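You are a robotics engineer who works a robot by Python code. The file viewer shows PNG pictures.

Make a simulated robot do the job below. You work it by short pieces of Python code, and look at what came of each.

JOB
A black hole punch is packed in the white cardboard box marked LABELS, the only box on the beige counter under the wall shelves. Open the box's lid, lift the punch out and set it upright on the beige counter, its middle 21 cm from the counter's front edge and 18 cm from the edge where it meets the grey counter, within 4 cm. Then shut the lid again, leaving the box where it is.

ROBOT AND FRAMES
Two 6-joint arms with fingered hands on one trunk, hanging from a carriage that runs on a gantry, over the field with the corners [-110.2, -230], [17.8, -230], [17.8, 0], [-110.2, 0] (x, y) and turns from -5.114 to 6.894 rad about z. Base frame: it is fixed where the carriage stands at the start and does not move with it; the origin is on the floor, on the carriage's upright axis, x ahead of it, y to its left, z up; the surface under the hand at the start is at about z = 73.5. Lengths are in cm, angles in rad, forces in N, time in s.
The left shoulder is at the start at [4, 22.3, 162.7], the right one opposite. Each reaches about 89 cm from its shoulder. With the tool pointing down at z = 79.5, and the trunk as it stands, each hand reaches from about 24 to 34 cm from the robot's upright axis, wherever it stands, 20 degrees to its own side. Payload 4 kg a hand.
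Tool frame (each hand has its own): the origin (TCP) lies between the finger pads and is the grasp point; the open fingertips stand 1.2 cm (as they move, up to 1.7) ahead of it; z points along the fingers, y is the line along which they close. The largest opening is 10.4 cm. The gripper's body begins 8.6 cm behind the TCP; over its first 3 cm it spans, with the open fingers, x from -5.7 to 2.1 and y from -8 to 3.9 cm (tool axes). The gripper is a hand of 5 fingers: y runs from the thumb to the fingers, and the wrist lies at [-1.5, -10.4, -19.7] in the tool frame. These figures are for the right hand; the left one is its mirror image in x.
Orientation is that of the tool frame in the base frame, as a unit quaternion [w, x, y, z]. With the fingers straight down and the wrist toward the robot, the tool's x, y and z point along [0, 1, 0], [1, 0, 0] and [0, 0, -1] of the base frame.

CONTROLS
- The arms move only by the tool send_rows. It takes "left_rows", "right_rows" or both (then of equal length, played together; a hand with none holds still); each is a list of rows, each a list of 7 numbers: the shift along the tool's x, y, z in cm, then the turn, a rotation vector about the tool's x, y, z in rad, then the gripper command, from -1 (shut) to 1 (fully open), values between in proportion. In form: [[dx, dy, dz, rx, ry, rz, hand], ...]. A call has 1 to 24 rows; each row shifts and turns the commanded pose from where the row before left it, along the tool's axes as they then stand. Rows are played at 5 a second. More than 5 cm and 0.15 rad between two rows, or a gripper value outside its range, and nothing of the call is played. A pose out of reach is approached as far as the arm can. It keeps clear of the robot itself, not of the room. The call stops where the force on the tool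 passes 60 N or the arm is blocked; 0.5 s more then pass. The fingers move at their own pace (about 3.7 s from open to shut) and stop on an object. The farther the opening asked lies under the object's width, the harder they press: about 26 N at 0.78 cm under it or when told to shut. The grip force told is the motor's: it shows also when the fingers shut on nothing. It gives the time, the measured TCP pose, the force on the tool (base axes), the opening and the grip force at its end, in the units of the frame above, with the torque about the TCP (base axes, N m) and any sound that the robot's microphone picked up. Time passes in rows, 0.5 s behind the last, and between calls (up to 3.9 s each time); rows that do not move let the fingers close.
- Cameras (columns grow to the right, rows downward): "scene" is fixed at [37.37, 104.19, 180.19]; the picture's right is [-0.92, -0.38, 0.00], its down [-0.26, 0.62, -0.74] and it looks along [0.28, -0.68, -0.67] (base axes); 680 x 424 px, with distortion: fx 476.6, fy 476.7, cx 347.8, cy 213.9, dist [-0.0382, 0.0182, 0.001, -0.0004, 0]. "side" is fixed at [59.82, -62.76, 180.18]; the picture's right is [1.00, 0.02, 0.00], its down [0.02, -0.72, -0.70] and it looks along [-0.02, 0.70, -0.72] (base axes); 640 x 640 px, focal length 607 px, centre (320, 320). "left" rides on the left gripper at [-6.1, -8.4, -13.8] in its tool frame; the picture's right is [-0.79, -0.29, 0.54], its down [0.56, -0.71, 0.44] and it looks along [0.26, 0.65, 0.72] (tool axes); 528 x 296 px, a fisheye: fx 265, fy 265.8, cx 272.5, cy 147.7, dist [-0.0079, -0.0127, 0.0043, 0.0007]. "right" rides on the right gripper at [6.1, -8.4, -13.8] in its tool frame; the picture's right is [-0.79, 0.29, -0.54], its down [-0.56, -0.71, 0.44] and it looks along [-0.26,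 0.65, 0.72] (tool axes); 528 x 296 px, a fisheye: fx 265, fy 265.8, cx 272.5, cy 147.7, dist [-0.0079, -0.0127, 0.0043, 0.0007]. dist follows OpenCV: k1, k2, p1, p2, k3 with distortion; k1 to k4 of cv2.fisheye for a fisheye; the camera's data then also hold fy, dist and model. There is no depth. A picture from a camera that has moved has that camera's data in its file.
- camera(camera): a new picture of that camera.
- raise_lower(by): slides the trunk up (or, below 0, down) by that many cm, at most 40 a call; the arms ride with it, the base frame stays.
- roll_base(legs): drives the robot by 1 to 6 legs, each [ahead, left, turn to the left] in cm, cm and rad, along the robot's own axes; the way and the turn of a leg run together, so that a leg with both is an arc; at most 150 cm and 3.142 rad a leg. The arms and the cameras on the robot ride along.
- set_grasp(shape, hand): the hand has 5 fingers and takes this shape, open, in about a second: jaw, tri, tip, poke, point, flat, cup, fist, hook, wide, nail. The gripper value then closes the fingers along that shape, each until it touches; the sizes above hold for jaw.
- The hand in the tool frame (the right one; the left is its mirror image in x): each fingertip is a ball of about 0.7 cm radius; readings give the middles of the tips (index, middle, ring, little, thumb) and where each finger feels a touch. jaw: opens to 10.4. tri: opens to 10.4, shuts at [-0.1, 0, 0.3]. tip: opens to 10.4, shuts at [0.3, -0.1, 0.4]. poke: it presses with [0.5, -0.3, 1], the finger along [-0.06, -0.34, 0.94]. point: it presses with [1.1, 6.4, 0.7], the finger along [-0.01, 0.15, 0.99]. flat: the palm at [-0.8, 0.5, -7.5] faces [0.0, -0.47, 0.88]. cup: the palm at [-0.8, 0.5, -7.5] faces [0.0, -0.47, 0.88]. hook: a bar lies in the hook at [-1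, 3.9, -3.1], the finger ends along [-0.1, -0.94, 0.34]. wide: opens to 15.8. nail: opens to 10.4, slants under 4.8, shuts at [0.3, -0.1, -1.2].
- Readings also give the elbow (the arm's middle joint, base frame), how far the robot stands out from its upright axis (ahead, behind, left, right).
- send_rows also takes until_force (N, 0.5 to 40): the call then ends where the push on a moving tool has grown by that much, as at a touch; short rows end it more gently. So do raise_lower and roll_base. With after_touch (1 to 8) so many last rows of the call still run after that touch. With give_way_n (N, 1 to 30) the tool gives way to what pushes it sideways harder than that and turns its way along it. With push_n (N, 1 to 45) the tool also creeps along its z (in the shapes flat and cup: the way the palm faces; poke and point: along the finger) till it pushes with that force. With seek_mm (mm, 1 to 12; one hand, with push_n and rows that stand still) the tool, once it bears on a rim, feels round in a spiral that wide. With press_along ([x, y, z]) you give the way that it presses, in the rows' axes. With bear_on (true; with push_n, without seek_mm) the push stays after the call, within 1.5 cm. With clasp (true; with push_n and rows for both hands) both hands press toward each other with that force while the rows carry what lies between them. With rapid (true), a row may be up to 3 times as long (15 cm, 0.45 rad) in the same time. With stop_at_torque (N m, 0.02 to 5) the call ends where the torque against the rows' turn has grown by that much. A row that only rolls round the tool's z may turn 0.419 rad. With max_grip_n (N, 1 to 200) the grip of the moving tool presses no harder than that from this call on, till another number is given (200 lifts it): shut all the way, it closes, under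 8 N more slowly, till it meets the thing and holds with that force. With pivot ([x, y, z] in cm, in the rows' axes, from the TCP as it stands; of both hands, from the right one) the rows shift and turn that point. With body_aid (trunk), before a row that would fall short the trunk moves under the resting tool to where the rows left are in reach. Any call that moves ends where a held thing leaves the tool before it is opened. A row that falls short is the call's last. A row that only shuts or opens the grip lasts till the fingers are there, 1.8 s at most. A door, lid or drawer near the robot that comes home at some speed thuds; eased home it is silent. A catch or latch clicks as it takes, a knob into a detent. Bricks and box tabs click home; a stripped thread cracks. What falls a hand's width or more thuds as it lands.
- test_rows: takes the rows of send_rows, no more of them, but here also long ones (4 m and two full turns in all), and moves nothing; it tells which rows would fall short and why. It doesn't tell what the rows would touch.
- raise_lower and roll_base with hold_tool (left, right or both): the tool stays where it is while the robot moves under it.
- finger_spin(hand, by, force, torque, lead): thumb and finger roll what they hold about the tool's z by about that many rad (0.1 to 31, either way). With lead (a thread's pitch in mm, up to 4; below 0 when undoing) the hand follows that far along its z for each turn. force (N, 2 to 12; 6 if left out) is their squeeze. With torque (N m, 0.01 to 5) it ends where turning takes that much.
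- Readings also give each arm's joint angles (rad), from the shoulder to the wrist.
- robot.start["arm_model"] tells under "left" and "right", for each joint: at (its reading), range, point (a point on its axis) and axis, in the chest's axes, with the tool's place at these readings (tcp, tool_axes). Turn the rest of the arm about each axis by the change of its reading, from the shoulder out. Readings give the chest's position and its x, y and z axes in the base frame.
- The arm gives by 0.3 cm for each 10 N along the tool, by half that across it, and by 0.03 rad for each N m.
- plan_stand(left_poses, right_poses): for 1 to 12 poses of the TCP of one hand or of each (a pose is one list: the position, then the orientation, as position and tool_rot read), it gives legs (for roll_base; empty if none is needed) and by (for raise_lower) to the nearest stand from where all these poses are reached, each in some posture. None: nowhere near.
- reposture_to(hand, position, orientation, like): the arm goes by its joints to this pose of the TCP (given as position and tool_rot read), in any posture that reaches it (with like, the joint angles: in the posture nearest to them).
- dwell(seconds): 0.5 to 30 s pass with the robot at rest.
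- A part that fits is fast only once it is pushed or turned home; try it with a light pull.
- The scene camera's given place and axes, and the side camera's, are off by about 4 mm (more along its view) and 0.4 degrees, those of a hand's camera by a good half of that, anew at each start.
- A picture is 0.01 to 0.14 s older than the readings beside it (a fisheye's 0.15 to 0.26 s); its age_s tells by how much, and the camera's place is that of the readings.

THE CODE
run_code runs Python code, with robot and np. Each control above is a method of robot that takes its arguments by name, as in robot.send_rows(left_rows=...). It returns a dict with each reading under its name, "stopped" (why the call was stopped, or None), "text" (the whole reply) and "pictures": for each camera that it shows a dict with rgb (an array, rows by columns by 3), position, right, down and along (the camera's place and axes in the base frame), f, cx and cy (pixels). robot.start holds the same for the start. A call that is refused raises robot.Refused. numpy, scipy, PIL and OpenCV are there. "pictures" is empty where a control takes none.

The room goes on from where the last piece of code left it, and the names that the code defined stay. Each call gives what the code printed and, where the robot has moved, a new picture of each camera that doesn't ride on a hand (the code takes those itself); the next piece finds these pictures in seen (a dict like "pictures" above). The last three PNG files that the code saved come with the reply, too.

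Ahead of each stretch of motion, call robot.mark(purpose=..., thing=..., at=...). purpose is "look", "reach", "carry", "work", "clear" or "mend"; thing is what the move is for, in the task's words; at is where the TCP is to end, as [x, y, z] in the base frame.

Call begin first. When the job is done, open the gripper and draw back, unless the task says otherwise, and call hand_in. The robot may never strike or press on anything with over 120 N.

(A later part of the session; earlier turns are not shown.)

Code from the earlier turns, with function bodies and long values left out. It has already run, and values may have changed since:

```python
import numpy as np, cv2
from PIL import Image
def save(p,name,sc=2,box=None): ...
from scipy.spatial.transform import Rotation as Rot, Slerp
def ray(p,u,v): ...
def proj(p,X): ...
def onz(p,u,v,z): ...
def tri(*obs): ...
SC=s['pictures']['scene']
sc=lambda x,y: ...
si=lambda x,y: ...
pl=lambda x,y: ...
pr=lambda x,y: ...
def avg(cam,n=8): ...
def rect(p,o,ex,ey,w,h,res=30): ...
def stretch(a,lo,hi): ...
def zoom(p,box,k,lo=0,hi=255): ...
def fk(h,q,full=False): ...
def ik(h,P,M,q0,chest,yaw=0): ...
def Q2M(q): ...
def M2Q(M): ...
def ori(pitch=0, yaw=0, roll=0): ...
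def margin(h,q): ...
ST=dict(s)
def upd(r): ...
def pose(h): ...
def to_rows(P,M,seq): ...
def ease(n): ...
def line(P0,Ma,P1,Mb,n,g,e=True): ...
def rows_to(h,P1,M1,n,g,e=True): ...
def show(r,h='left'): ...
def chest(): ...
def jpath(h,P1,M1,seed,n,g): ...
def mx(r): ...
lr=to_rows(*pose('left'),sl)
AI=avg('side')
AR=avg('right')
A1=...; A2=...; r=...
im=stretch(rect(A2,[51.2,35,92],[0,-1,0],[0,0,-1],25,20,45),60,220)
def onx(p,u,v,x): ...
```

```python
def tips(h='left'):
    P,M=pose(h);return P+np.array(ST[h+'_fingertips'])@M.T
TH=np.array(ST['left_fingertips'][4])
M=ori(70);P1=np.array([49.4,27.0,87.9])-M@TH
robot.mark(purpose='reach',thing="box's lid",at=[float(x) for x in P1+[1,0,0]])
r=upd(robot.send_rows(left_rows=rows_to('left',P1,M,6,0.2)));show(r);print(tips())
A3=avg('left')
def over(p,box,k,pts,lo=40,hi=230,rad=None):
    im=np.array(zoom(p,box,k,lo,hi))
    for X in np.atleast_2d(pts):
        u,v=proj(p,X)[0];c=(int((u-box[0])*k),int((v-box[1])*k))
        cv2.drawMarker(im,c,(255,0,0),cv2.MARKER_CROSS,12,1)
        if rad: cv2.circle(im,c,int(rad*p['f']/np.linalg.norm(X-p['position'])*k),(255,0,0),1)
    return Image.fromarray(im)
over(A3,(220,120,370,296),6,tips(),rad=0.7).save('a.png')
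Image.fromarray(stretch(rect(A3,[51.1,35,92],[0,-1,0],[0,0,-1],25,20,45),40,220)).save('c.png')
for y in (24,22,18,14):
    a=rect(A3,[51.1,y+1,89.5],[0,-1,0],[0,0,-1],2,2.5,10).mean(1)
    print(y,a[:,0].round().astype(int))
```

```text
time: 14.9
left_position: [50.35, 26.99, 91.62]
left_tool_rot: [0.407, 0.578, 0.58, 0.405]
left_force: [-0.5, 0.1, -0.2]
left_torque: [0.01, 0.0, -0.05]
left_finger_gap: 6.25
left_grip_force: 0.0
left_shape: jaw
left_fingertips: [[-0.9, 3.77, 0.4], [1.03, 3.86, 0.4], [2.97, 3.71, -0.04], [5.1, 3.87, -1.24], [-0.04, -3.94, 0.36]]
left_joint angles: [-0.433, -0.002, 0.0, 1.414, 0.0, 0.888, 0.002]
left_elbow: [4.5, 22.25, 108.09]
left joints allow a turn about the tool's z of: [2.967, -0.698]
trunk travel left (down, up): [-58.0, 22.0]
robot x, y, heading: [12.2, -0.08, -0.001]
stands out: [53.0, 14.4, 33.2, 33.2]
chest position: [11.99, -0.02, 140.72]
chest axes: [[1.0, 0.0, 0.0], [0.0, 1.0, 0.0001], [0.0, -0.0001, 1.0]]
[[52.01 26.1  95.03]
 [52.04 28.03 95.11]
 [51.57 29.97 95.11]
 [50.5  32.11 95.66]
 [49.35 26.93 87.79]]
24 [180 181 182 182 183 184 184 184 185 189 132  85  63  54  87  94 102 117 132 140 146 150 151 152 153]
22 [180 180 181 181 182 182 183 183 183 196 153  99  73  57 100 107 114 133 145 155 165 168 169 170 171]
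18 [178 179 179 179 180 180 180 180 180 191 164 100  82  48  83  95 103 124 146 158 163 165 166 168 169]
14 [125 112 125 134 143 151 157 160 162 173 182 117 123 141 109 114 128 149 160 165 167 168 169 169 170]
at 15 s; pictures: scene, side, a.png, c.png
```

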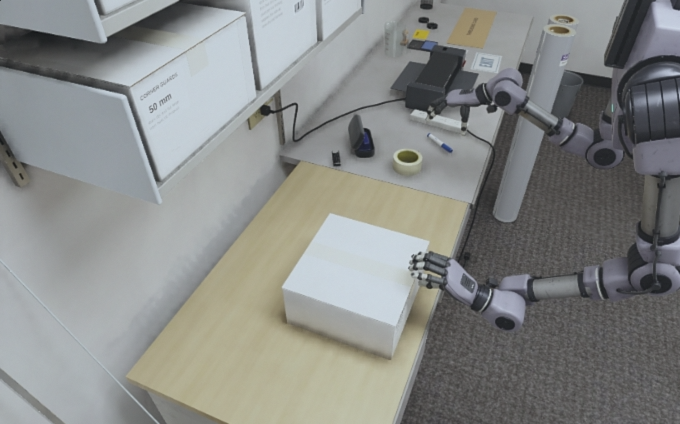

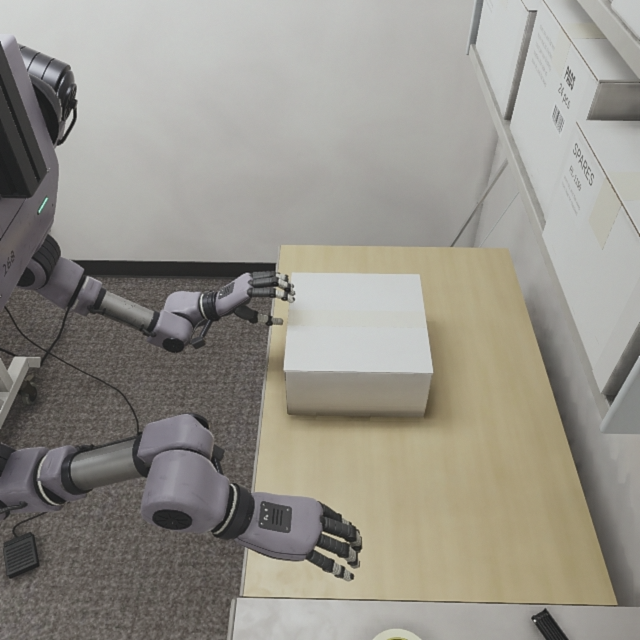

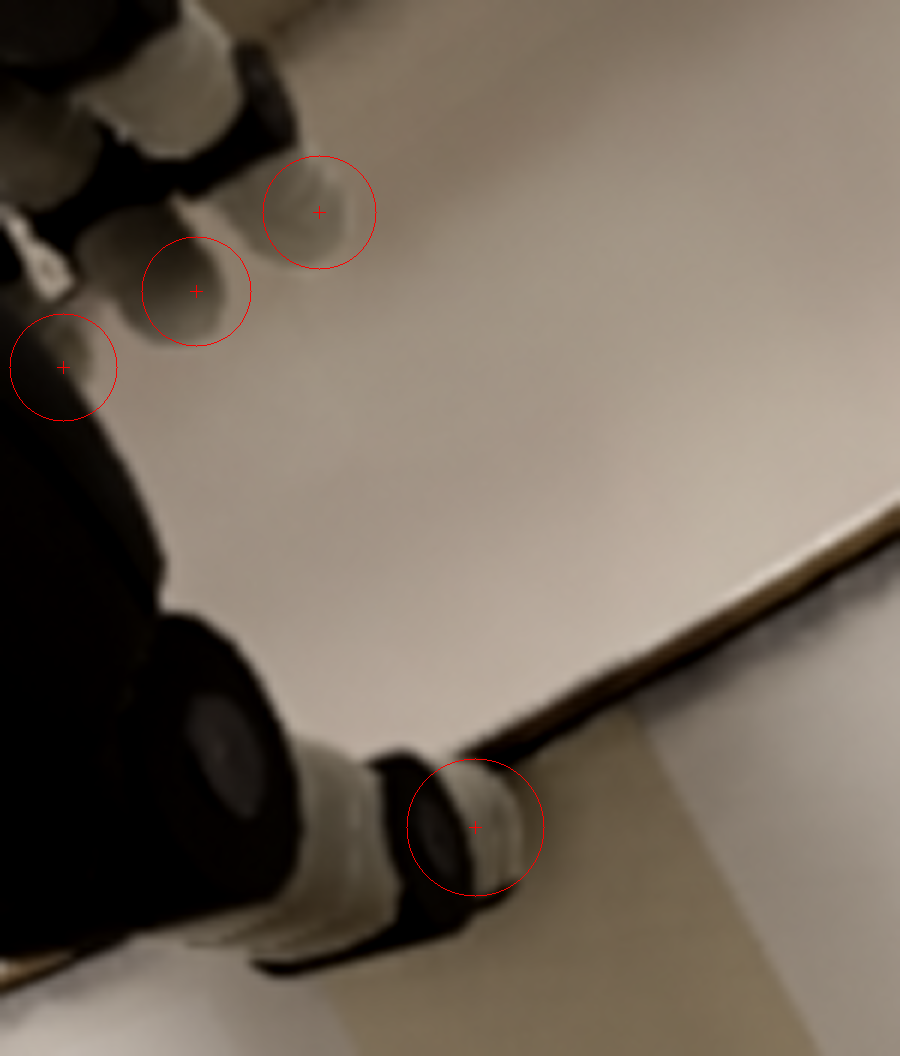

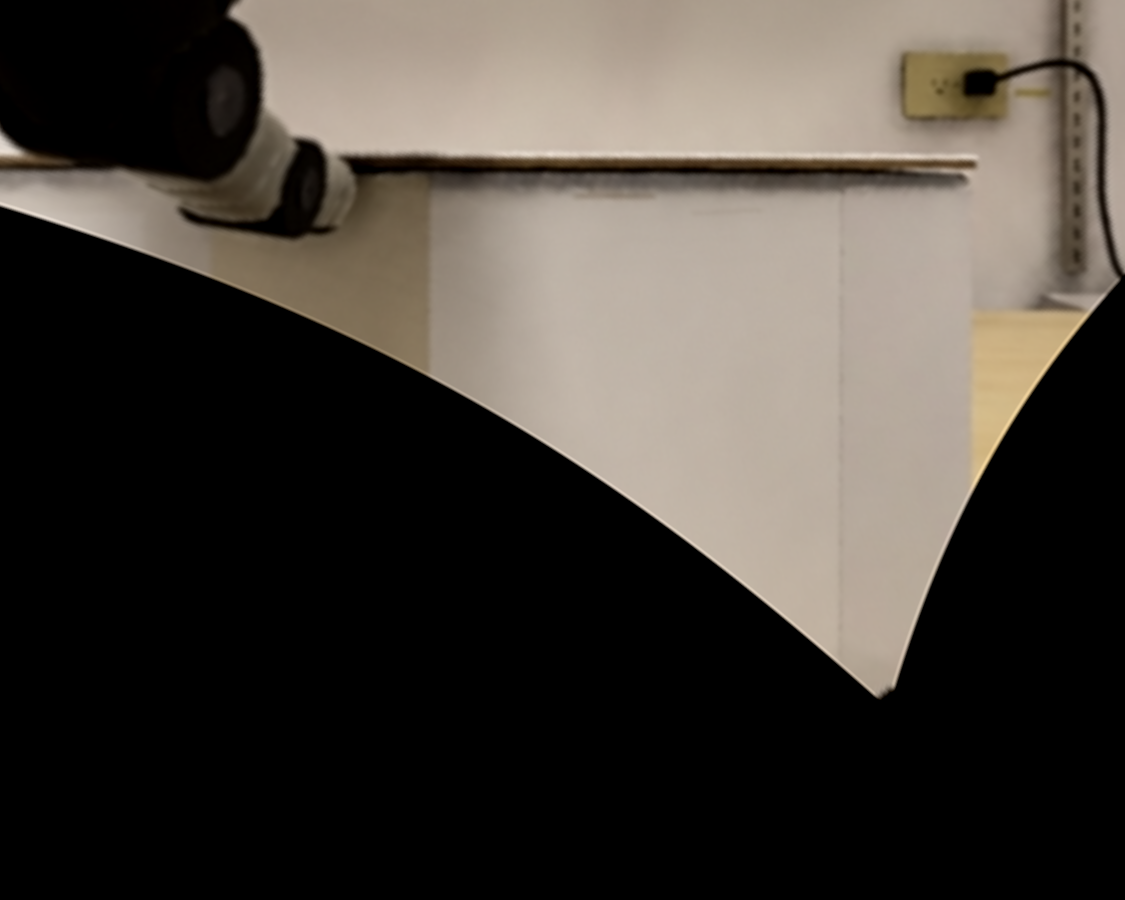

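```python
P,M=pose('left')
seq=[(P+np.array(d),M,0.2) for d in [[0.3,0,0.15],[0.55,0,0.28]]+[[0.55+0.09*i,0,0.28] for i in range(1,13)]]
r=upd(robot.send_rows(left_rows=to_rows(P,M,seq),until_force=1.6));show(r);print(tips())
A4=avg('left',4)
Image.fromarray(stretch(rect(A4,[51.1,35,92],[0,-1,0],[0,0,-1],25,12,45),40,220)).save('c.png')
```

```text
time: 17.9
left_position: [51.61, 26.92, 91.89]
left_tool_rot: [0.407, 0.578, 0.58, 0.405]
left_force: [-0.5, 0.5, 0.2]
left_torque: [0.0, 0.03, -0.03]
left_finger_gap: 6.31
left_grip_force: 0.0
left_shape: jaw
left_fingertips: [[-0.9, 3.77, 0.4], [1.03, 3.86, 0.4], [2.97, 3.71, -0.04], [5.1, 3.87, -1.24], [-0.02, -4.08, 0.37]]
left_touch: [-, -, -, -, [-0.06, -3.56, 0.9]]
left_joint angles: [-0.412, -0.002, 0.0, 1.415, 0.002, 0.864, 0.0]
left_elbow: [4.81, 22.23, 108.21]
left joints allow a turn about the tool's z of: [3.142, -0.698]
trunk travel left (down, up): [-58.0, 22.0]
robot x, y, heading: [12.21, -0.08, -0.001]
stands out: [53.0, 13.7, 33.2, 33.2]
chest position: [11.99, -0.03, 140.72]
chest axes: [[1.0, 0.0, -0.0001], [0.0, 1.0, 0.0], [0.0001, 0.0, 1.0]]
stopped in row 12 (left hand): the force on the tool changed by as much as was asked; the commanded pose now lies on the row's line, as far along as the tool got
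[[53.27 26.03 95.3 ]
 [53.3  27.96 95.38]
 [52.83 29.9  95.38]
 [51.76 32.04 95.93]
 [50.57 26.88 87.93]]
at 18 s; pictures: scene, side, c.png
```

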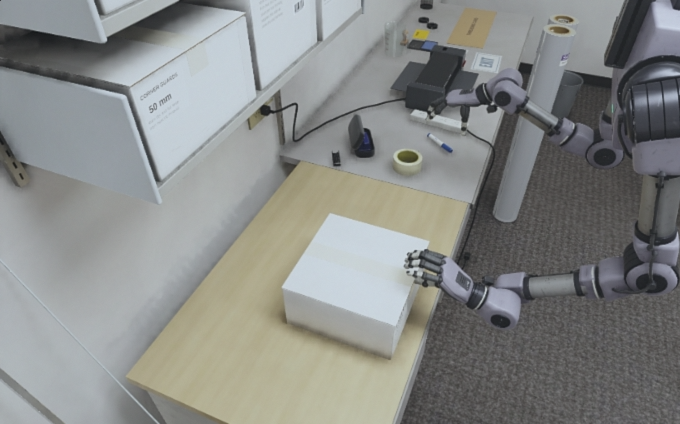

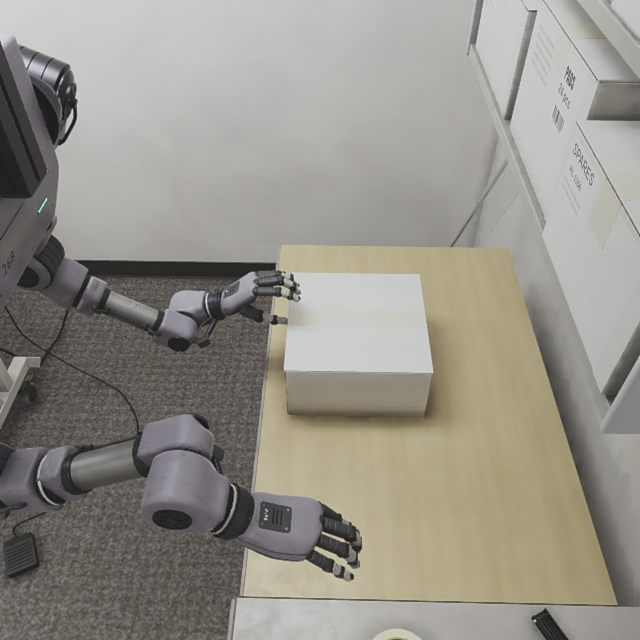

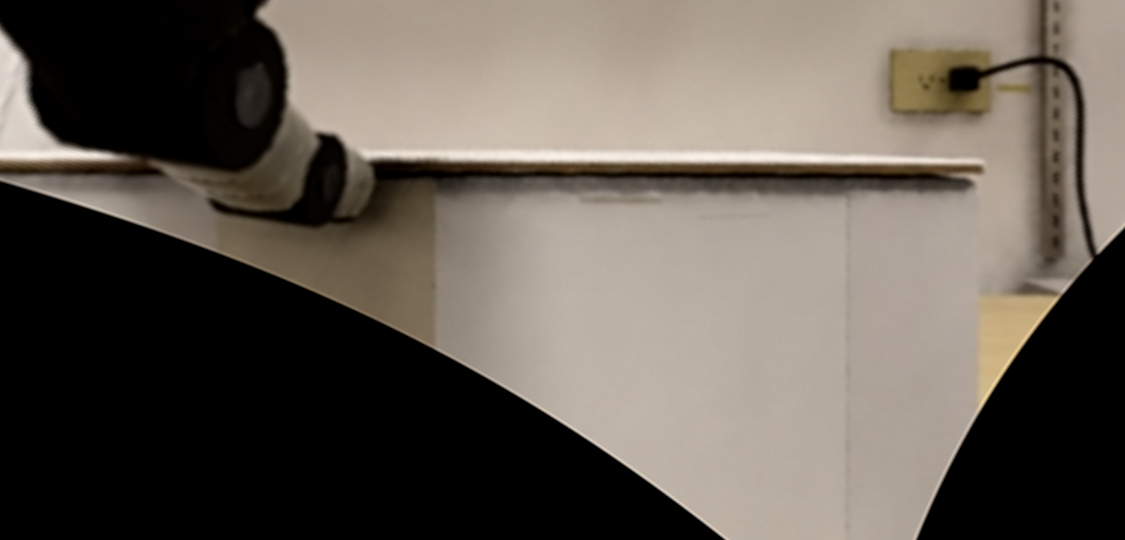

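```python
H=np.array([80.3,26.9,88.3])
def arc(th,rad,off=0):
    t=np.radians(th);return H+rad*np.array([-np.cos(t),0,np.sin(t)])+off*np.array([np.sin(t),0,np.cos(t)])
P,M=pose('left');C=np.array([-0.06,-3.56,0.9]);c0=P+M@C;print(c0)
H[1]=c0[1];r0=np.linalg.norm(c0-H);th0=np.degrees(np.arctan2(c0[2]-H[2],H[0]-c0[0]))
seq=[]
for dth,dr,dp in [(0.2,0.1,1),(0.7,0.17,3),(1.4,0.22,5.5),(2.4,0.25,8),(3.6,0.28,11),(5,0.31,14),(6.6,0.35,17),(8.3,0.4,20),(10,0.48,22),(11.3,0.56,23.5),(12,0.62,24)]:
    m=Rot.from_euler('y',-dp,degrees=True).as_matrix()@M
    seq.append((arc(th0+dth,r0-dr)-m@C,m,0.2))
rows=to_rows(P,M,seq);print(mx(rows))
t=robot.test_rows(left_rows=rows)['text'];print(t)
if 'every row is in reach' in t:
    robot.mark(purpose='work',thing="box's lid",at=[float(x) for x in seq[-1][0]])
    r=upd(robot.send_rows(left_rows=rows));show(r);print(tips())
    A5=avg('left',4);save(A5,'a.png',2.5)
```

```text
[51.24 26.85 88.24]
(np.float64(0.7971831026090068), np.float64(0.05235987755982994))
every row is in reach
left fingertips at the last pose, as now bent (base frame): [[51.4, 26.1, 101.4], [51.4, 28.0, 101.4], [51.0, 29.9, 101.4], [49.8, 32.1, 101.4], [51.8, 27.0, 93.6]]
time: 20.5
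left_position: [51.3, 26.95, 97.58]
left_tool_rot: [0.517, 0.481, 0.485, 0.516]
left_force: [-0.3, 0.5, -0.4]
left_torque: [-0.02, 0.01, -0.04]
left_finger_gap: 6.27
left_grip_force: 0.0
left_shape: jaw
left_fingertips: [[-0.9, 3.77, 0.4], [1.03, 3.86, 0.4], [2.97, 3.71, -0.04], [5.1, 3.87, -1.24], [0.0, -3.92, 0.29]]
left_joint angles: [-0.279, -0.002, 0.0, 1.208, 0.005, 1.356, 0.0]
left_elbow: [9.39, 22.08, 106.99]
left joints allow a turn about the tool's z of: [2.443, -0.873]
trunk travel left (down, up): [-58.0, 22.0]
robot x, y, heading: [12.2, -0.08, -0.001]
stands out: [53.0, 9.4, 33.3, 33.2]
chest position: [12.0, -0.03, 140.72]
chest axes: [[1.0, 0.0, 0.0], [0.0, 1.0, -0.0001], [0.0, 0.0001, 1.0]]
[[ 51.45  26.07 101.37]
 [ 51.44  28.   101.45]
 [ 51.    29.94 101.26]
 [ 49.79  32.06 101.33]
 [ 51.85  26.93  93.69]]
at 20 s; pictures: scene, side, a.png
```

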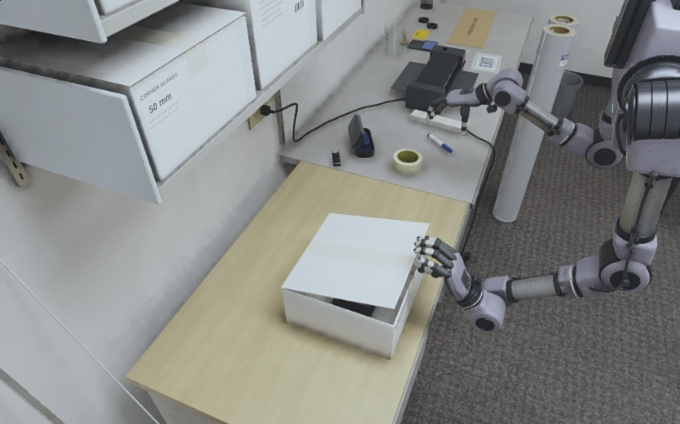

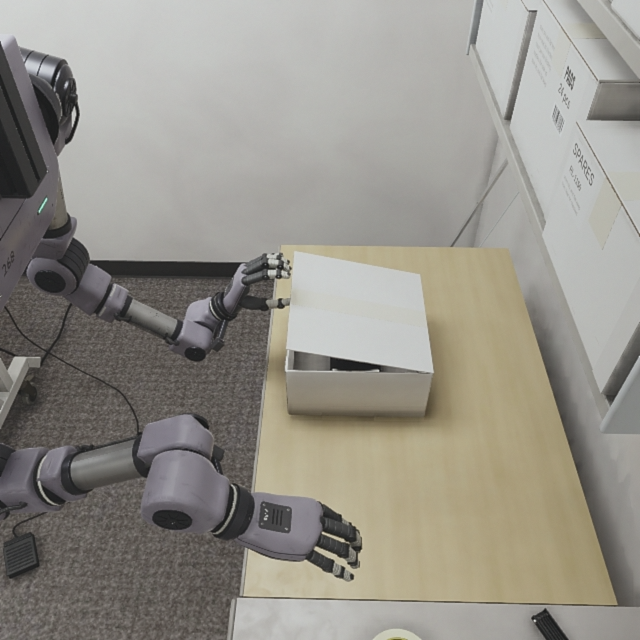

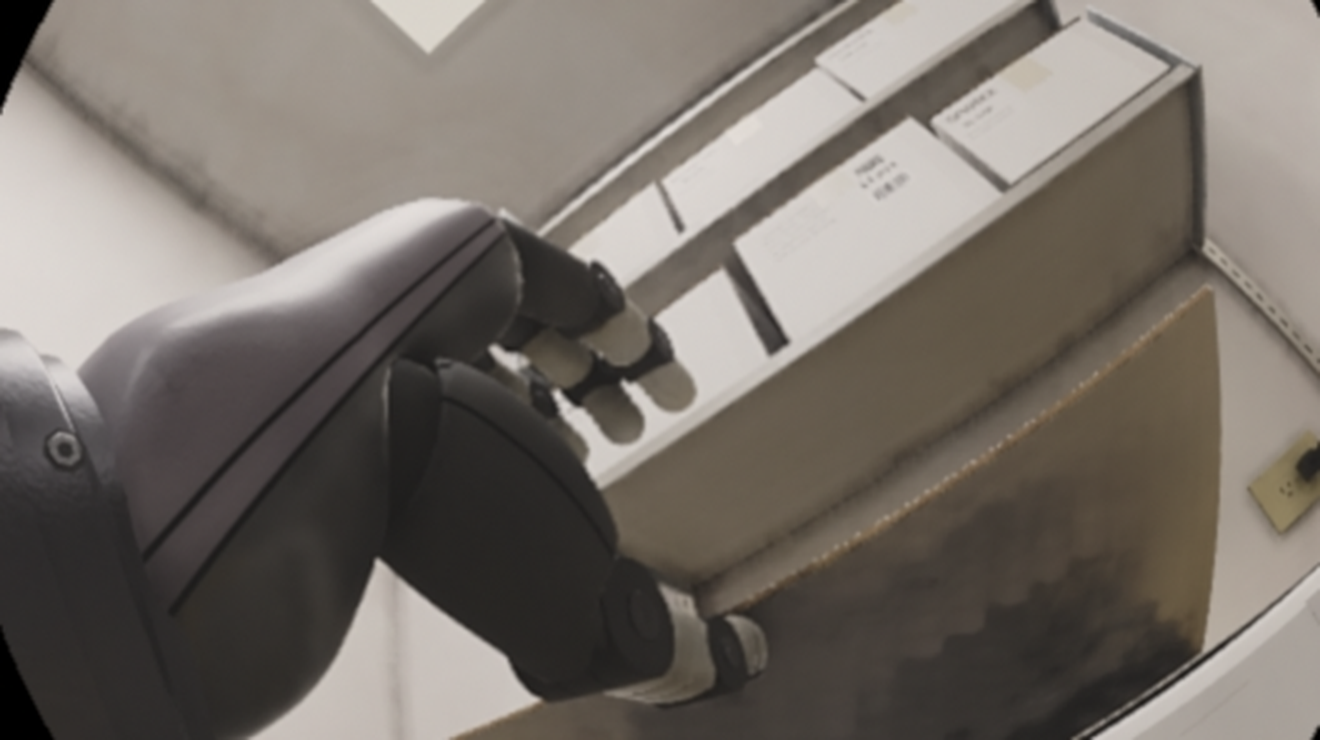

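```python
def edge2(p,u,v):
    o,d=ray(p,u,v);return o[[0,2]],d[[0,2]]/np.linalg.norm(d[[0,2]])
def tri2(*obs):
    A=np.zeros((2,2));b=np.zeros(2)
    for ob in obs:
        o,d=edge2(*ob);m=np.eye(2)-np.outer(d,d);A+=m;b+=m@o
    return np.linalg.solve(A,b)
print('shelf lower front edge',tri2((A1,700/2,237/2),(A2,800/2.5,125/2.5),(SC,440/2,279/2)))
P,M=pose('left')
def polar(X):
    d=X-H;return np.degrees(np.arctan2(d[2],-d[0])),np.hypot(d[0],d[2])
print(polar(tips()[4]),polar(P))
n=22;seq=[];a0,rr0=polar(tips()[4])
for i,t in enumerate(ease(n)):
    a=a0+(91-a0)*t
    rad=rr0+(26.6-rr0)*min(1,(i+1)/5)
    g=0.2+(-0.7-0.2)*np.clip((i-3)/12,0,1)
    gap=(g+1)*5.2;th=np.array([0,-(gap/2+0.8),0.32])
    m=ori(94+(14-94)*t)
    seq.append((arc(a,rad)-m@th,m,g))
rows=to_rows(P,M,seq);print(mx(rows),seq[-1][0])
q=np.array(ST['left_joint angles'])
for p,m,g in seq:
    q,e,pts=ik('left',p,m,q,*chest());print(p,q,round(e,2),pts[5])
print(robot.test_rows(left_rows=rows)['text'])
```

```text
shelf lower front edge [ 88.63 130.22]
(np.float64(10.72513866061015), np.float64(28.95393781474392)) (np.float64(17.744671625056935), np.float64(30.448619016303514))
(np.float64(2.1241172136637845), np.float64(0.06844428439193471)) [ 82.22  26.85 115.59]
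[51.98 26.85 98.27] [-0.3  -0.    0.    1.27 -0.    1.29 -0.  ] 0.0 [32.72 28.34 87.01]
[53.03 26.85 99.68] [-0.33 -0.    0.    1.39 -0.    1.14 -0.  ] 0.0 [33.18 28.34 89.49]
[ 54.32  26.85 101.37] [-0.36 -0.    0.    1.53 -0.    0.97 -0.  ] 0.0 [33.82 28.34 92.56]
[ 55.71  26.85 102.94] [-0.38 -0.    0.    1.65 -0.    0.8  -0.  ] 0.0 [34.65 28.34 95.55]
[ 57.14  26.85 104.19] [-0.38 -0.01  0.    1.74 -0.    0.64 -0.  ] 0.0 [35.63 28.34 98.25]
[ 58.23  26.85 105.55] [-0.38 -0.01  0.    1.84 -0.01  0.47  0.  ] 0.0 [ 36.37  28.34 101.1 ]
[ 59.4   26.85 106.84] [-0.37 -0.01  0.    1.92 -0.01  0.31  0.  ] 0.0 [ 37.28  28.34 103.9 ]
[ 60.64  26.85 108.06] [-0.34 -0.01  0.    1.99 -0.02  0.15  0.01] 0.0 [ 38.37  28.34 106.63]
[ 61.95  26.85 109.19] [-0.3  -0.    0.    2.02 -0.13  0.01  0.13] 0.0 [ 39.64  28.34 109.29]
[ 63.32  26.85 110.23] [-0.25  0.08  0.    1.93 -0.79 -0.04  0.86] 0.0 [ 41.07  28.35 111.86]
[ 64.75  26.85 111.19] [-0.22  0.23  0.    1.86 -1.35 -0.06  1.57] 1.59 [ 42.41  28.7  112.57]
[ 66.24  26.85 112.05] [-0.18  0.26  0.    1.81 -1.4  -0.04  1.66] 3.87 [ 43.82  29.35 112.44]
[ 67.76  26.85 112.82] [-0.12  0.32  0.    1.75 -1.55 -0.    1.89] 6.03 [ 45.6   30.53 112.48]
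[ 69.33  26.85 113.49] [ 0.07  0.56  0.    1.78 -2.42  0.39  3.  ] 6.17 [ 50.82  32.59 117.91]
[ 70.93  26.85 114.06] [ 0.17  0.54  0.    1.75 -2.44  0.54  3.  ] 6.21 [ 53.18  32.5  120.39]
[ 72.56  26.85 114.54] [ 0.27  0.51  0.    1.72 -2.48  0.7   3.  ] 6.02 [ 55.56  32.17 122.85]
[ 74.38  26.85 115.01] [ 0.37  0.48  0.    1.68 -2.54  0.85  3.  ] 5.58 [ 58.06  31.6  125.31]
[ 76.23  26.85 115.35] [ 0.46  0.43  0.    1.63 -2.6   0.98  3.  ] 4.94 [ 60.49  30.98 127.48]
[ 78.09  26.85 115.57] [ 0.55  0.39  0.    1.56 -2.66  1.08  3.  ] 4.17 [ 62.9   30.42 129.31]
[ 79.97  26.85 115.65] [ 0.64  0.35  0.    1.48 -2.71  1.16  3.  ] 3.33 [ 65.34  29.95 130.78]
[ 81.47  26.85 115.63] [ 0.7   0.33  0.    1.4  -2.75  1.21  3.  ] 2.64 [ 67.34  29.62 131.73]
[ 82.22  26.85 115.59] [ 0.74  0.31  0.    1.36 -2.77  1.22  3.  ] 2.29 [ 68.36  29.47 132.14]
left hand would fall short: row 11, 12, 13, 14, 15, 16, 17, 18, 19, 20, 21, 22 (row 11: the arm can't take that pose from this posture; short by 1.4 cm and 0.052 rad; another posture of the arm reaches the last pose; with body_aid the robot looks for a place from which the rows are in reach)
left fingertips at the last pose, as now bent (base frame): [[85.9, 25.8, 116.3], [85.9, 27.7, 116.3], [85.8, 29.6, 116.7], [85.7, 31.8, 117.9], [78.4, 26.7, 114.5]]
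at 20 s; pictures: scene, side
```

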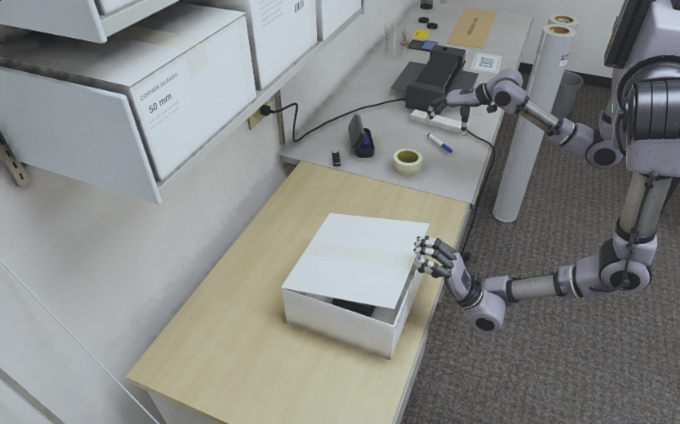

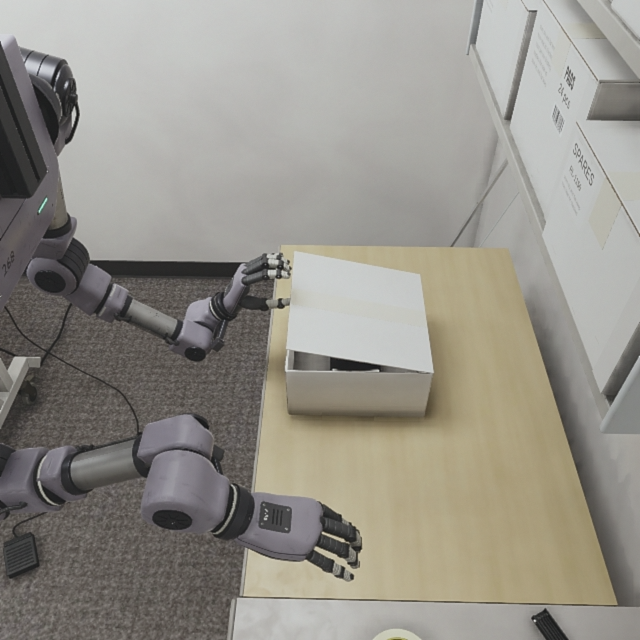

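```python
def open_seq(dy,yaw,n=16,aend=91,pend=14):
    seq=[]
    for i,t in enumerate(ease(n)):
        a=a0+(aend-a0)*t;k=min(1,(i+1)/4)
        rad=rr0+(26.6-rr0)*k
        g=0.2+(-0.7-0.2)*np.clip((i-2)/10,0,1)
        gap=(g+1)*5.2;th=np.array([0,-(gap/2+0.8),0.32])
        m=ori(94+(pend-94)*t,yaw*k)
        seq.append((arc(a,rad)+[0,dy*k,0]-m@th,m,g))
    return seq
for n in (14,18):
  print(n)
  for yaw in (-1,-0.5,-0.2,0,0.2,0.5,1):
    print(yaw,''.join('o' if 'every row' in robot.test_rows(left_rows=to_rows(P,M,open_seq(dy,yaw,n)))['text'] else '.' for dy in np.arange(-0.6,0.91,0.15)))
```

```text
14
-1 ..........o
-0.5 ........oo.
-0.2 .......ooo.
0 ......oooo.
0.2 ......ooo..
0.5 .....o.....
1 ...o.......
18
-1 .........oo
-0.5 ........ooo
-0.2 .......oooo
0 ......oooo.
0.2 .....ooooo.
0.5 ....ooo.o..
1 ...oooo....
at 20 s; pictures: scene, side
```

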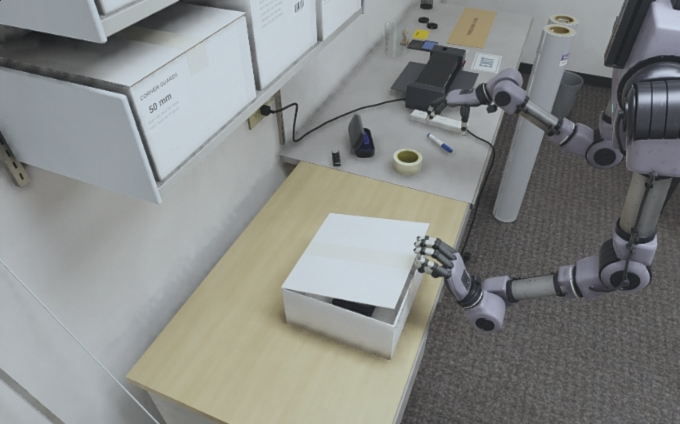

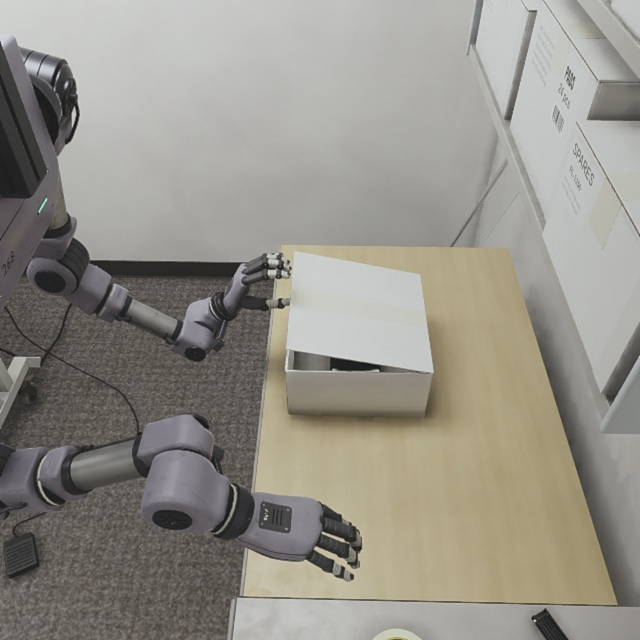

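```python
seq=open_seq(0.52,0,18);rows=to_rows(P,M,seq)
t=robot.test_rows(left_rows=rows)['text'];print(t)
if 'every row is in reach' in t:
    robot.mark(purpose='work',thing="box's lid",at=[float(x) for x in seq[-1][0]])
    r=upd(robot.send_rows(left_rows=rows));show(r);print(tips())
    A6=avg('left',4);save(A6,'a.png',2.5)
    AS=avg('scene',4);AI=avg('side',4)
    zoom(AS,(220,110,470,370),4).save('b.png');zoom(AI,(260,160,510,430),4).save('c.png')
```

```text
every row is in reach
left fingertips at the last pose, as now bent (base frame): [[85.9, 26.3, 116.2], [85.9, 28.2, 116.2], [85.8, 30.1, 116.6], [85.6, 32.3, 117.8], [78.4, 27.2, 114.5]]
time: 24.6
left_position: [82.12, 27.11, 115.74]
left_tool_rot: [0.086, 0.703, 0.7, 0.088]
left_force: [-1.2, -0.4, -1.0]
left_torque: [0.01, -0.03, 0.02]
left_finger_gap: 1.66
left_grip_force: 0.1
left_shape: jaw
left_fingertips: [[-0.71, 1.47, 0.37], [0.98, 1.53, 0.38], [2.67, 1.62, -0.01], [4.77, 1.61, -1.2], [-0.03, -1.69, 0.3]]
left_joint angles: [0.703, 0.007, 0.0, 1.503, 0.01, -1.314, -0.007]
left_elbow: [40.43, 22.56, 116.27]
left joints allow a turn about the tool's z of: [1.571, -2.094]
trunk travel left (down, up): [-58.0, 22.0]
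robot x, y, heading: [12.2, -0.08, -0.001]
stands out: [74.8, 9.4, 33.4, 33.2]
chest position: [11.98, -0.03, 140.72]
chest axes: [[1.0, 0.0, -0.0001], [0.0, 1.0, 0.0], [0.0001, 0.0, 1.0]]
[[ 83.63  26.39 115.74]
 [ 83.7   28.08 115.75]
 [ 83.7   29.77 116.15]
 [ 83.41  31.87 117.31]
 [ 80.55  27.09 115.04]]
at 25 s; pictures: scene, side, a.png, b.png, c.png
```

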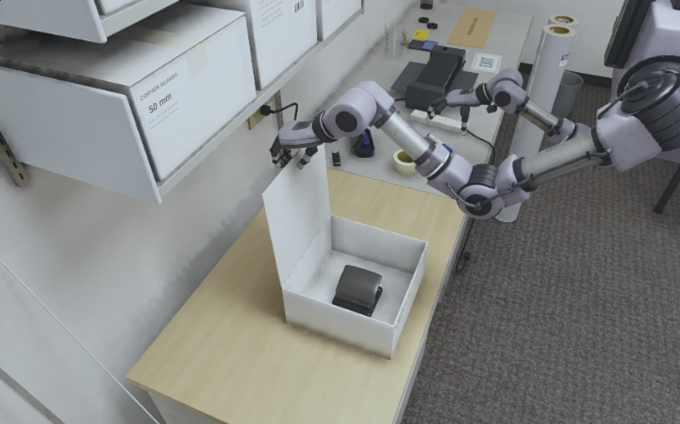

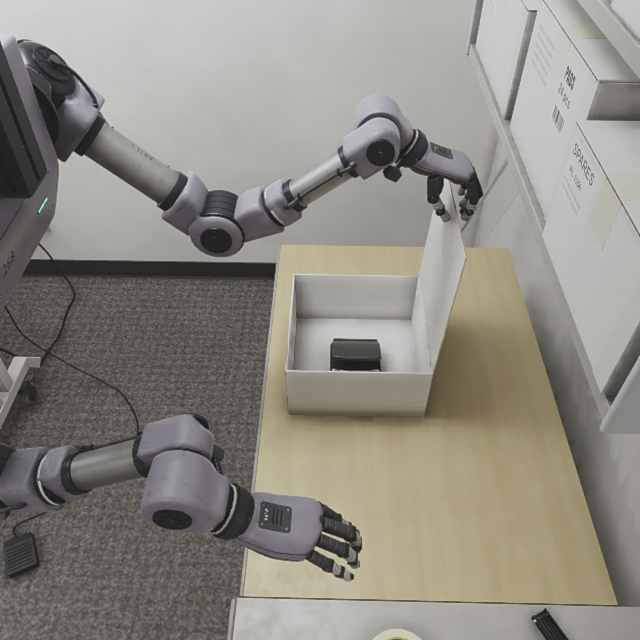

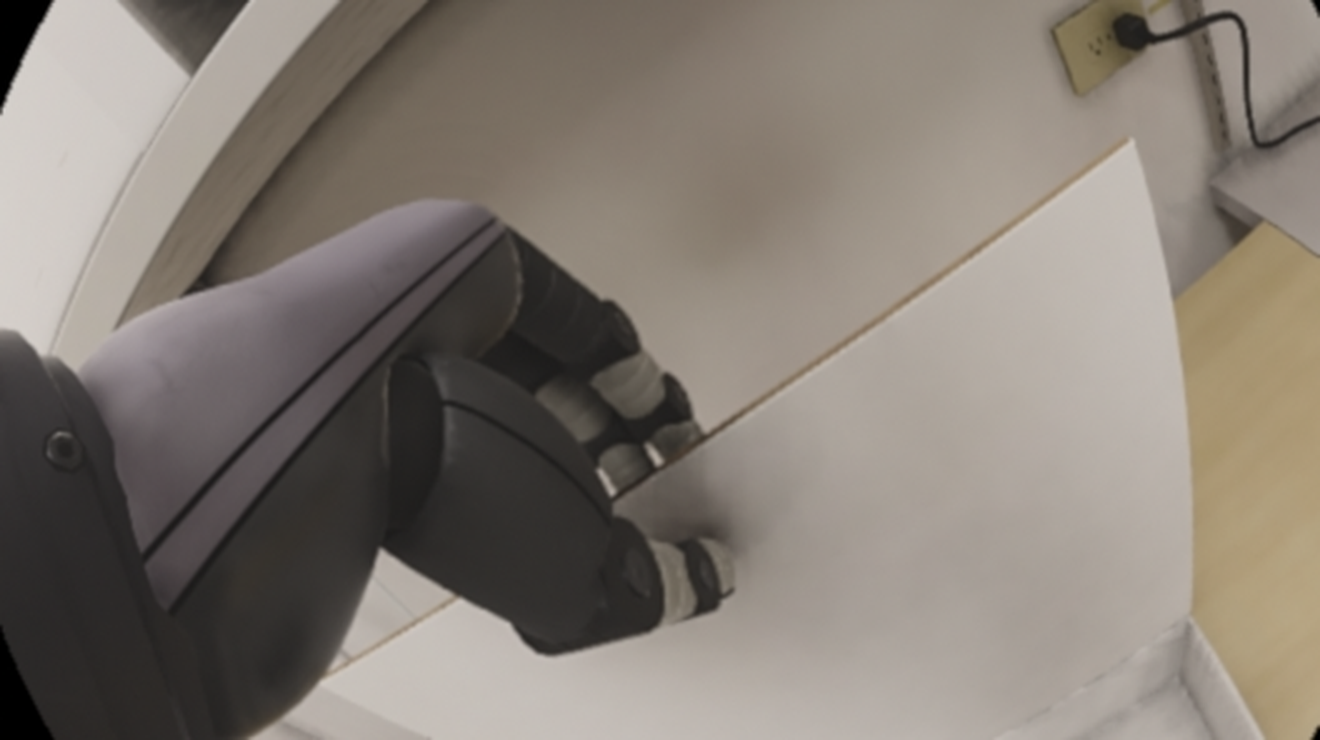

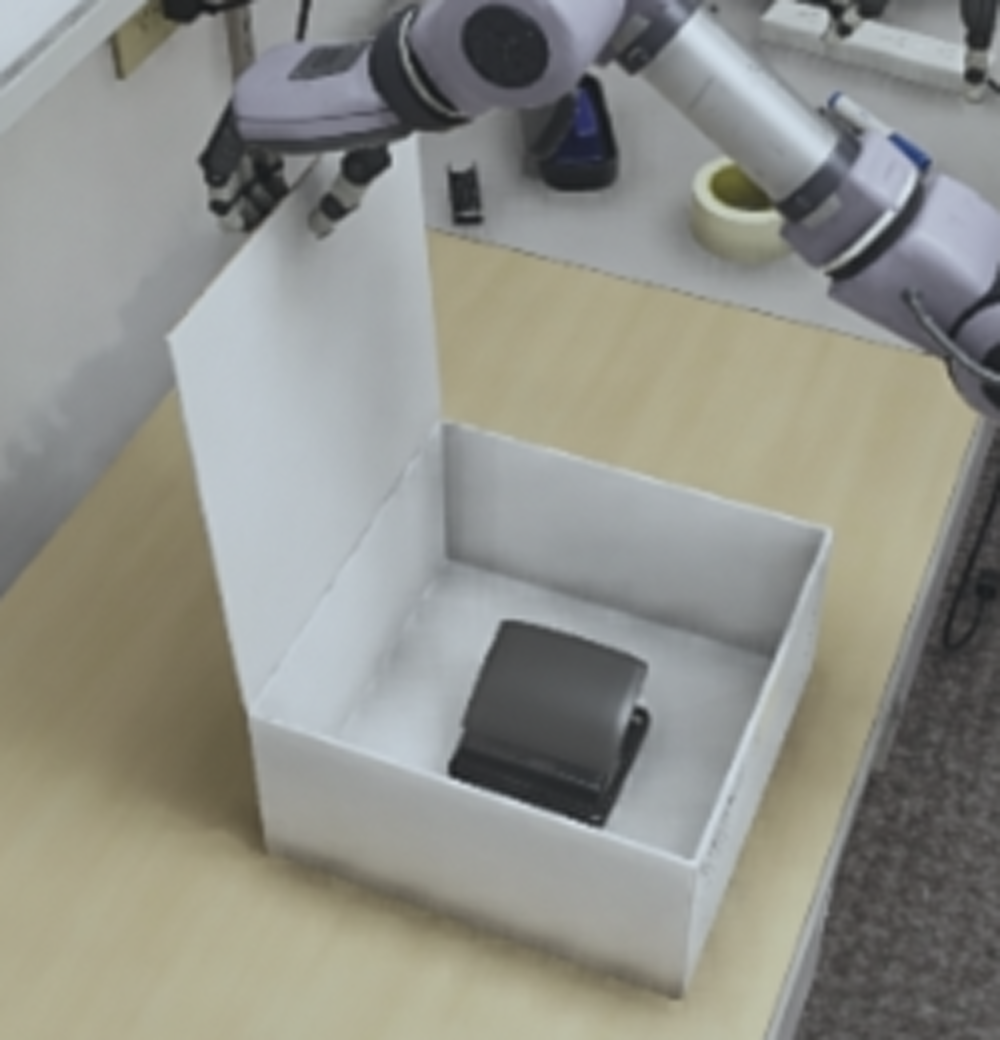

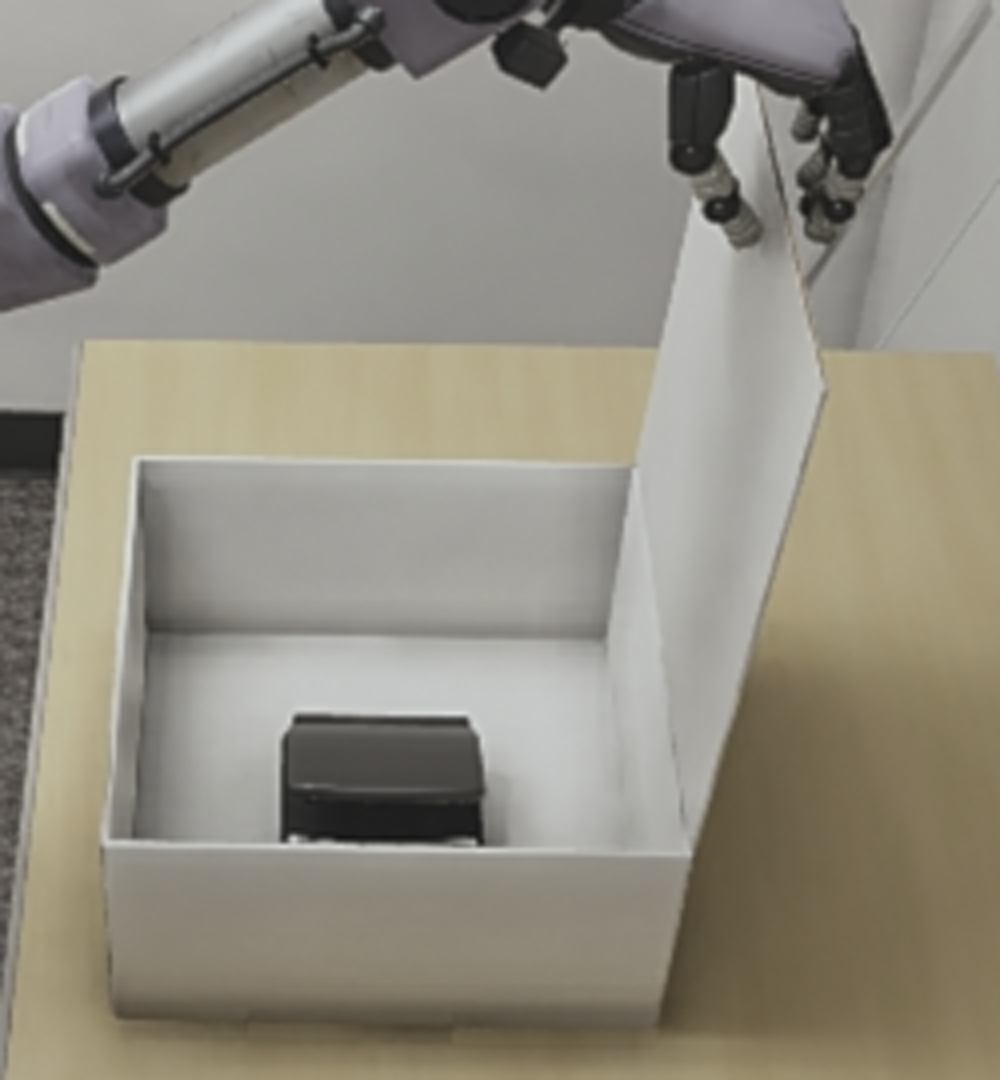

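```python
def ony(p,u,v,y):
    o,d=ray(p,u,v); return o+d*(y-o[1])/d[1]
for u,v in [(466,152),(430,141),(420,130),(400,105),(482,190)]: print(ony(AI,u,v,31))
print('lid corner',tri((AI,260+825/4,160+388/4),(A6,1131/2.5,138/2.5)))
AS=avg('scene',10);AI=avg('side',10)
def gam(p,box,k,g=0.55,hi=160):
    a=np.asarray(p['rgb'],'float32')[box[1]:box[3],box[0]:box[2]]
    a=np.clip(cv2.resize(a,None,fx=k,fy=k,interpolation=cv2.INTER_CUBIC)/hi,0,1)**g
    return Image.fromarray((a*255).astype('uint8'))
gam(AS,(325,255,395,325),14,0.8).save('a.png');gam(AI,(320,330,390,380),14,0.7).save('b.png')
```

```text
[ 82.55  31.   125.85]
[ 76.15  31.   127.83]
[ 74.23  31.   129.82]
[ 70.49  31.   134.16]
[ 86.72  31.   118.28]
lid corner (array([ 81.55,  13.08, 117.6 ]), array([0.14, 0.14]))
at 25 s; pictures: a.png, b.png
```

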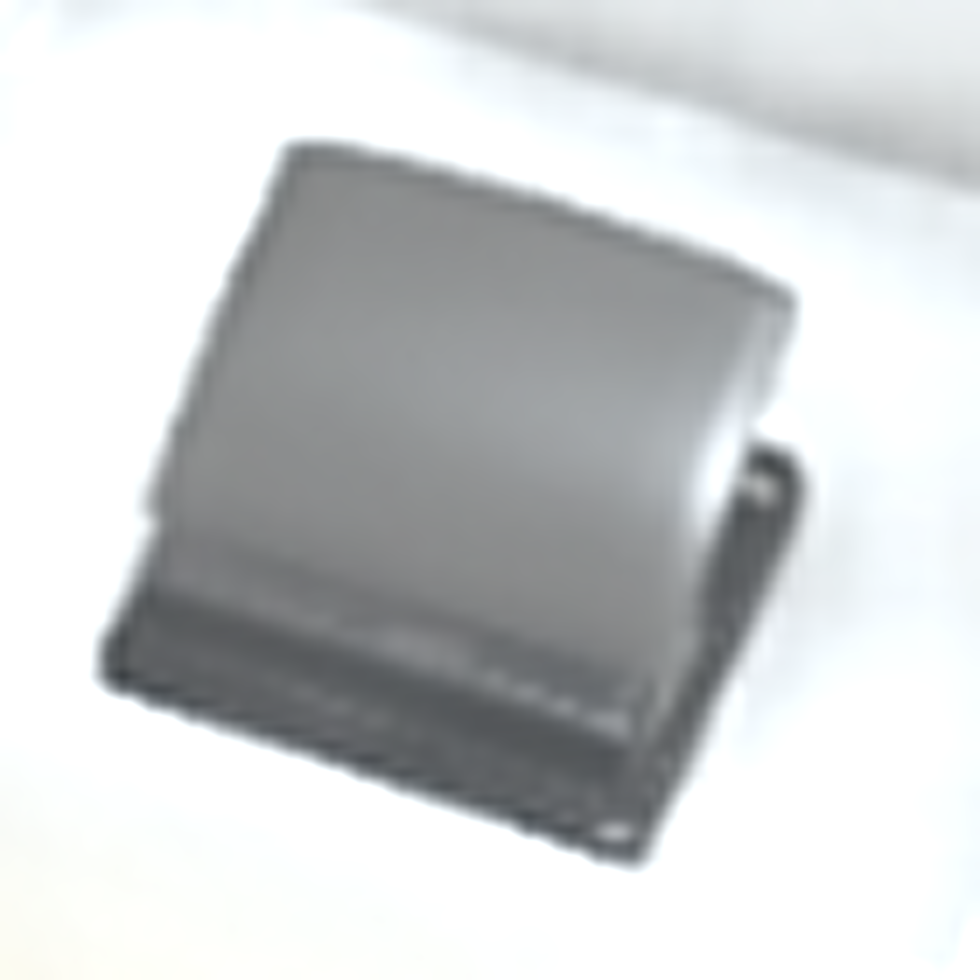

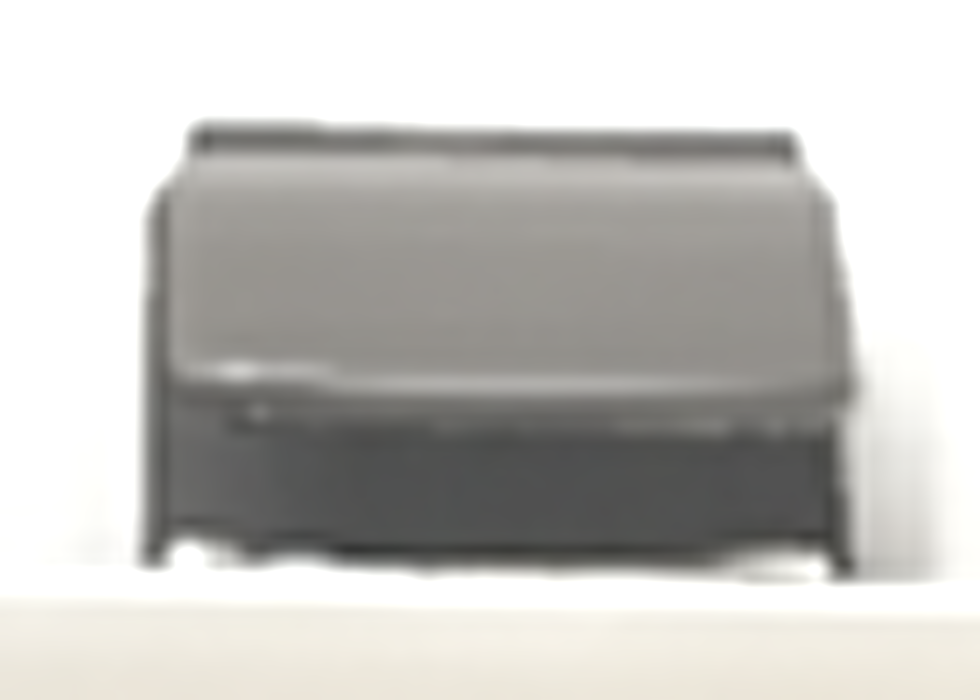

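```python
sc=lambda x,y:(AS,325+x/14,255+y/14)
si=lambda x,y:(AI,320+x/14,330+y/14)
print('lever tip back',tri(sc(290,146),si(855,388)))
print('lever tip front',tri(sc(795,298),si(168,378)))
for n,o in [('base back left',sc(100,685)),('base front left',sc(645,870)),('base front right',sc(812,485))]:
    print(n,onz(*o,73.9),onz(*o,74.6))
print('base left top edge',tri(sc(103,650),si(800,132)),tri(sc(630,835),si(192,122)))
print('lever low end',tri(sc(148,515),si(832,195)),tri(sc(690,665),si(150,200)))
P,M=pose('left');TH=np.array(ST['left_fingertips'][4]);H[1]=tips()[4][1]
a0,rr0=polar(tips()[4]);print(a0,rr0)
seq=[]
for t in ease(8):
    m=ori(14+2*t);seq.append((arc(a0+(103-a0)*t,rr0-0.3*t)-m@TH,m,-0.7))
rows=to_rows(P,M,seq);print(seq[-1][0],robot.test_rows(left_rows=rows)['text'])
```

```text
lever tip back (array([71.17, 23.21, 80.81]), array([0.27, 0.27]))
lever tip front (array([60.62, 23.1 , 80.86]), array([0.29, 0.29]))
base back left [71.87 31.93 73.9 ] [71.64 32.41 74.6 ]
base front left [60.47 31.95 73.9 ] [60.32 32.42 74.6 ]
base front right [60.61 21.92 73.9 ] [60.46 22.46 74.6 ]
base left top edge (array([71.07, 32.75, 76.24]), array([0.31, 0.31])) (array([60.62, 32.77, 76.05]), array([0.08, 0.08]))
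lever low end (array([71.3 , 30.25, 77.41]), array([0.2, 0.2])) (array([60.26, 29.72, 77.58]), array([0.25, 0.25]))
90.54513271102158 26.737375388935273
[ 87.79  27.12 114.81] every row is in reach
left fingertips at the last pose, as now bent (base frame): [[89.3, 26.5, 114.8], [89.3, 28.2, 114.8], [89.3, 29.9, 115.2], [89.0, 31.9, 116.4], [86.2, 27.2, 114.0]]
at 25 s; pictures: scene, side
```

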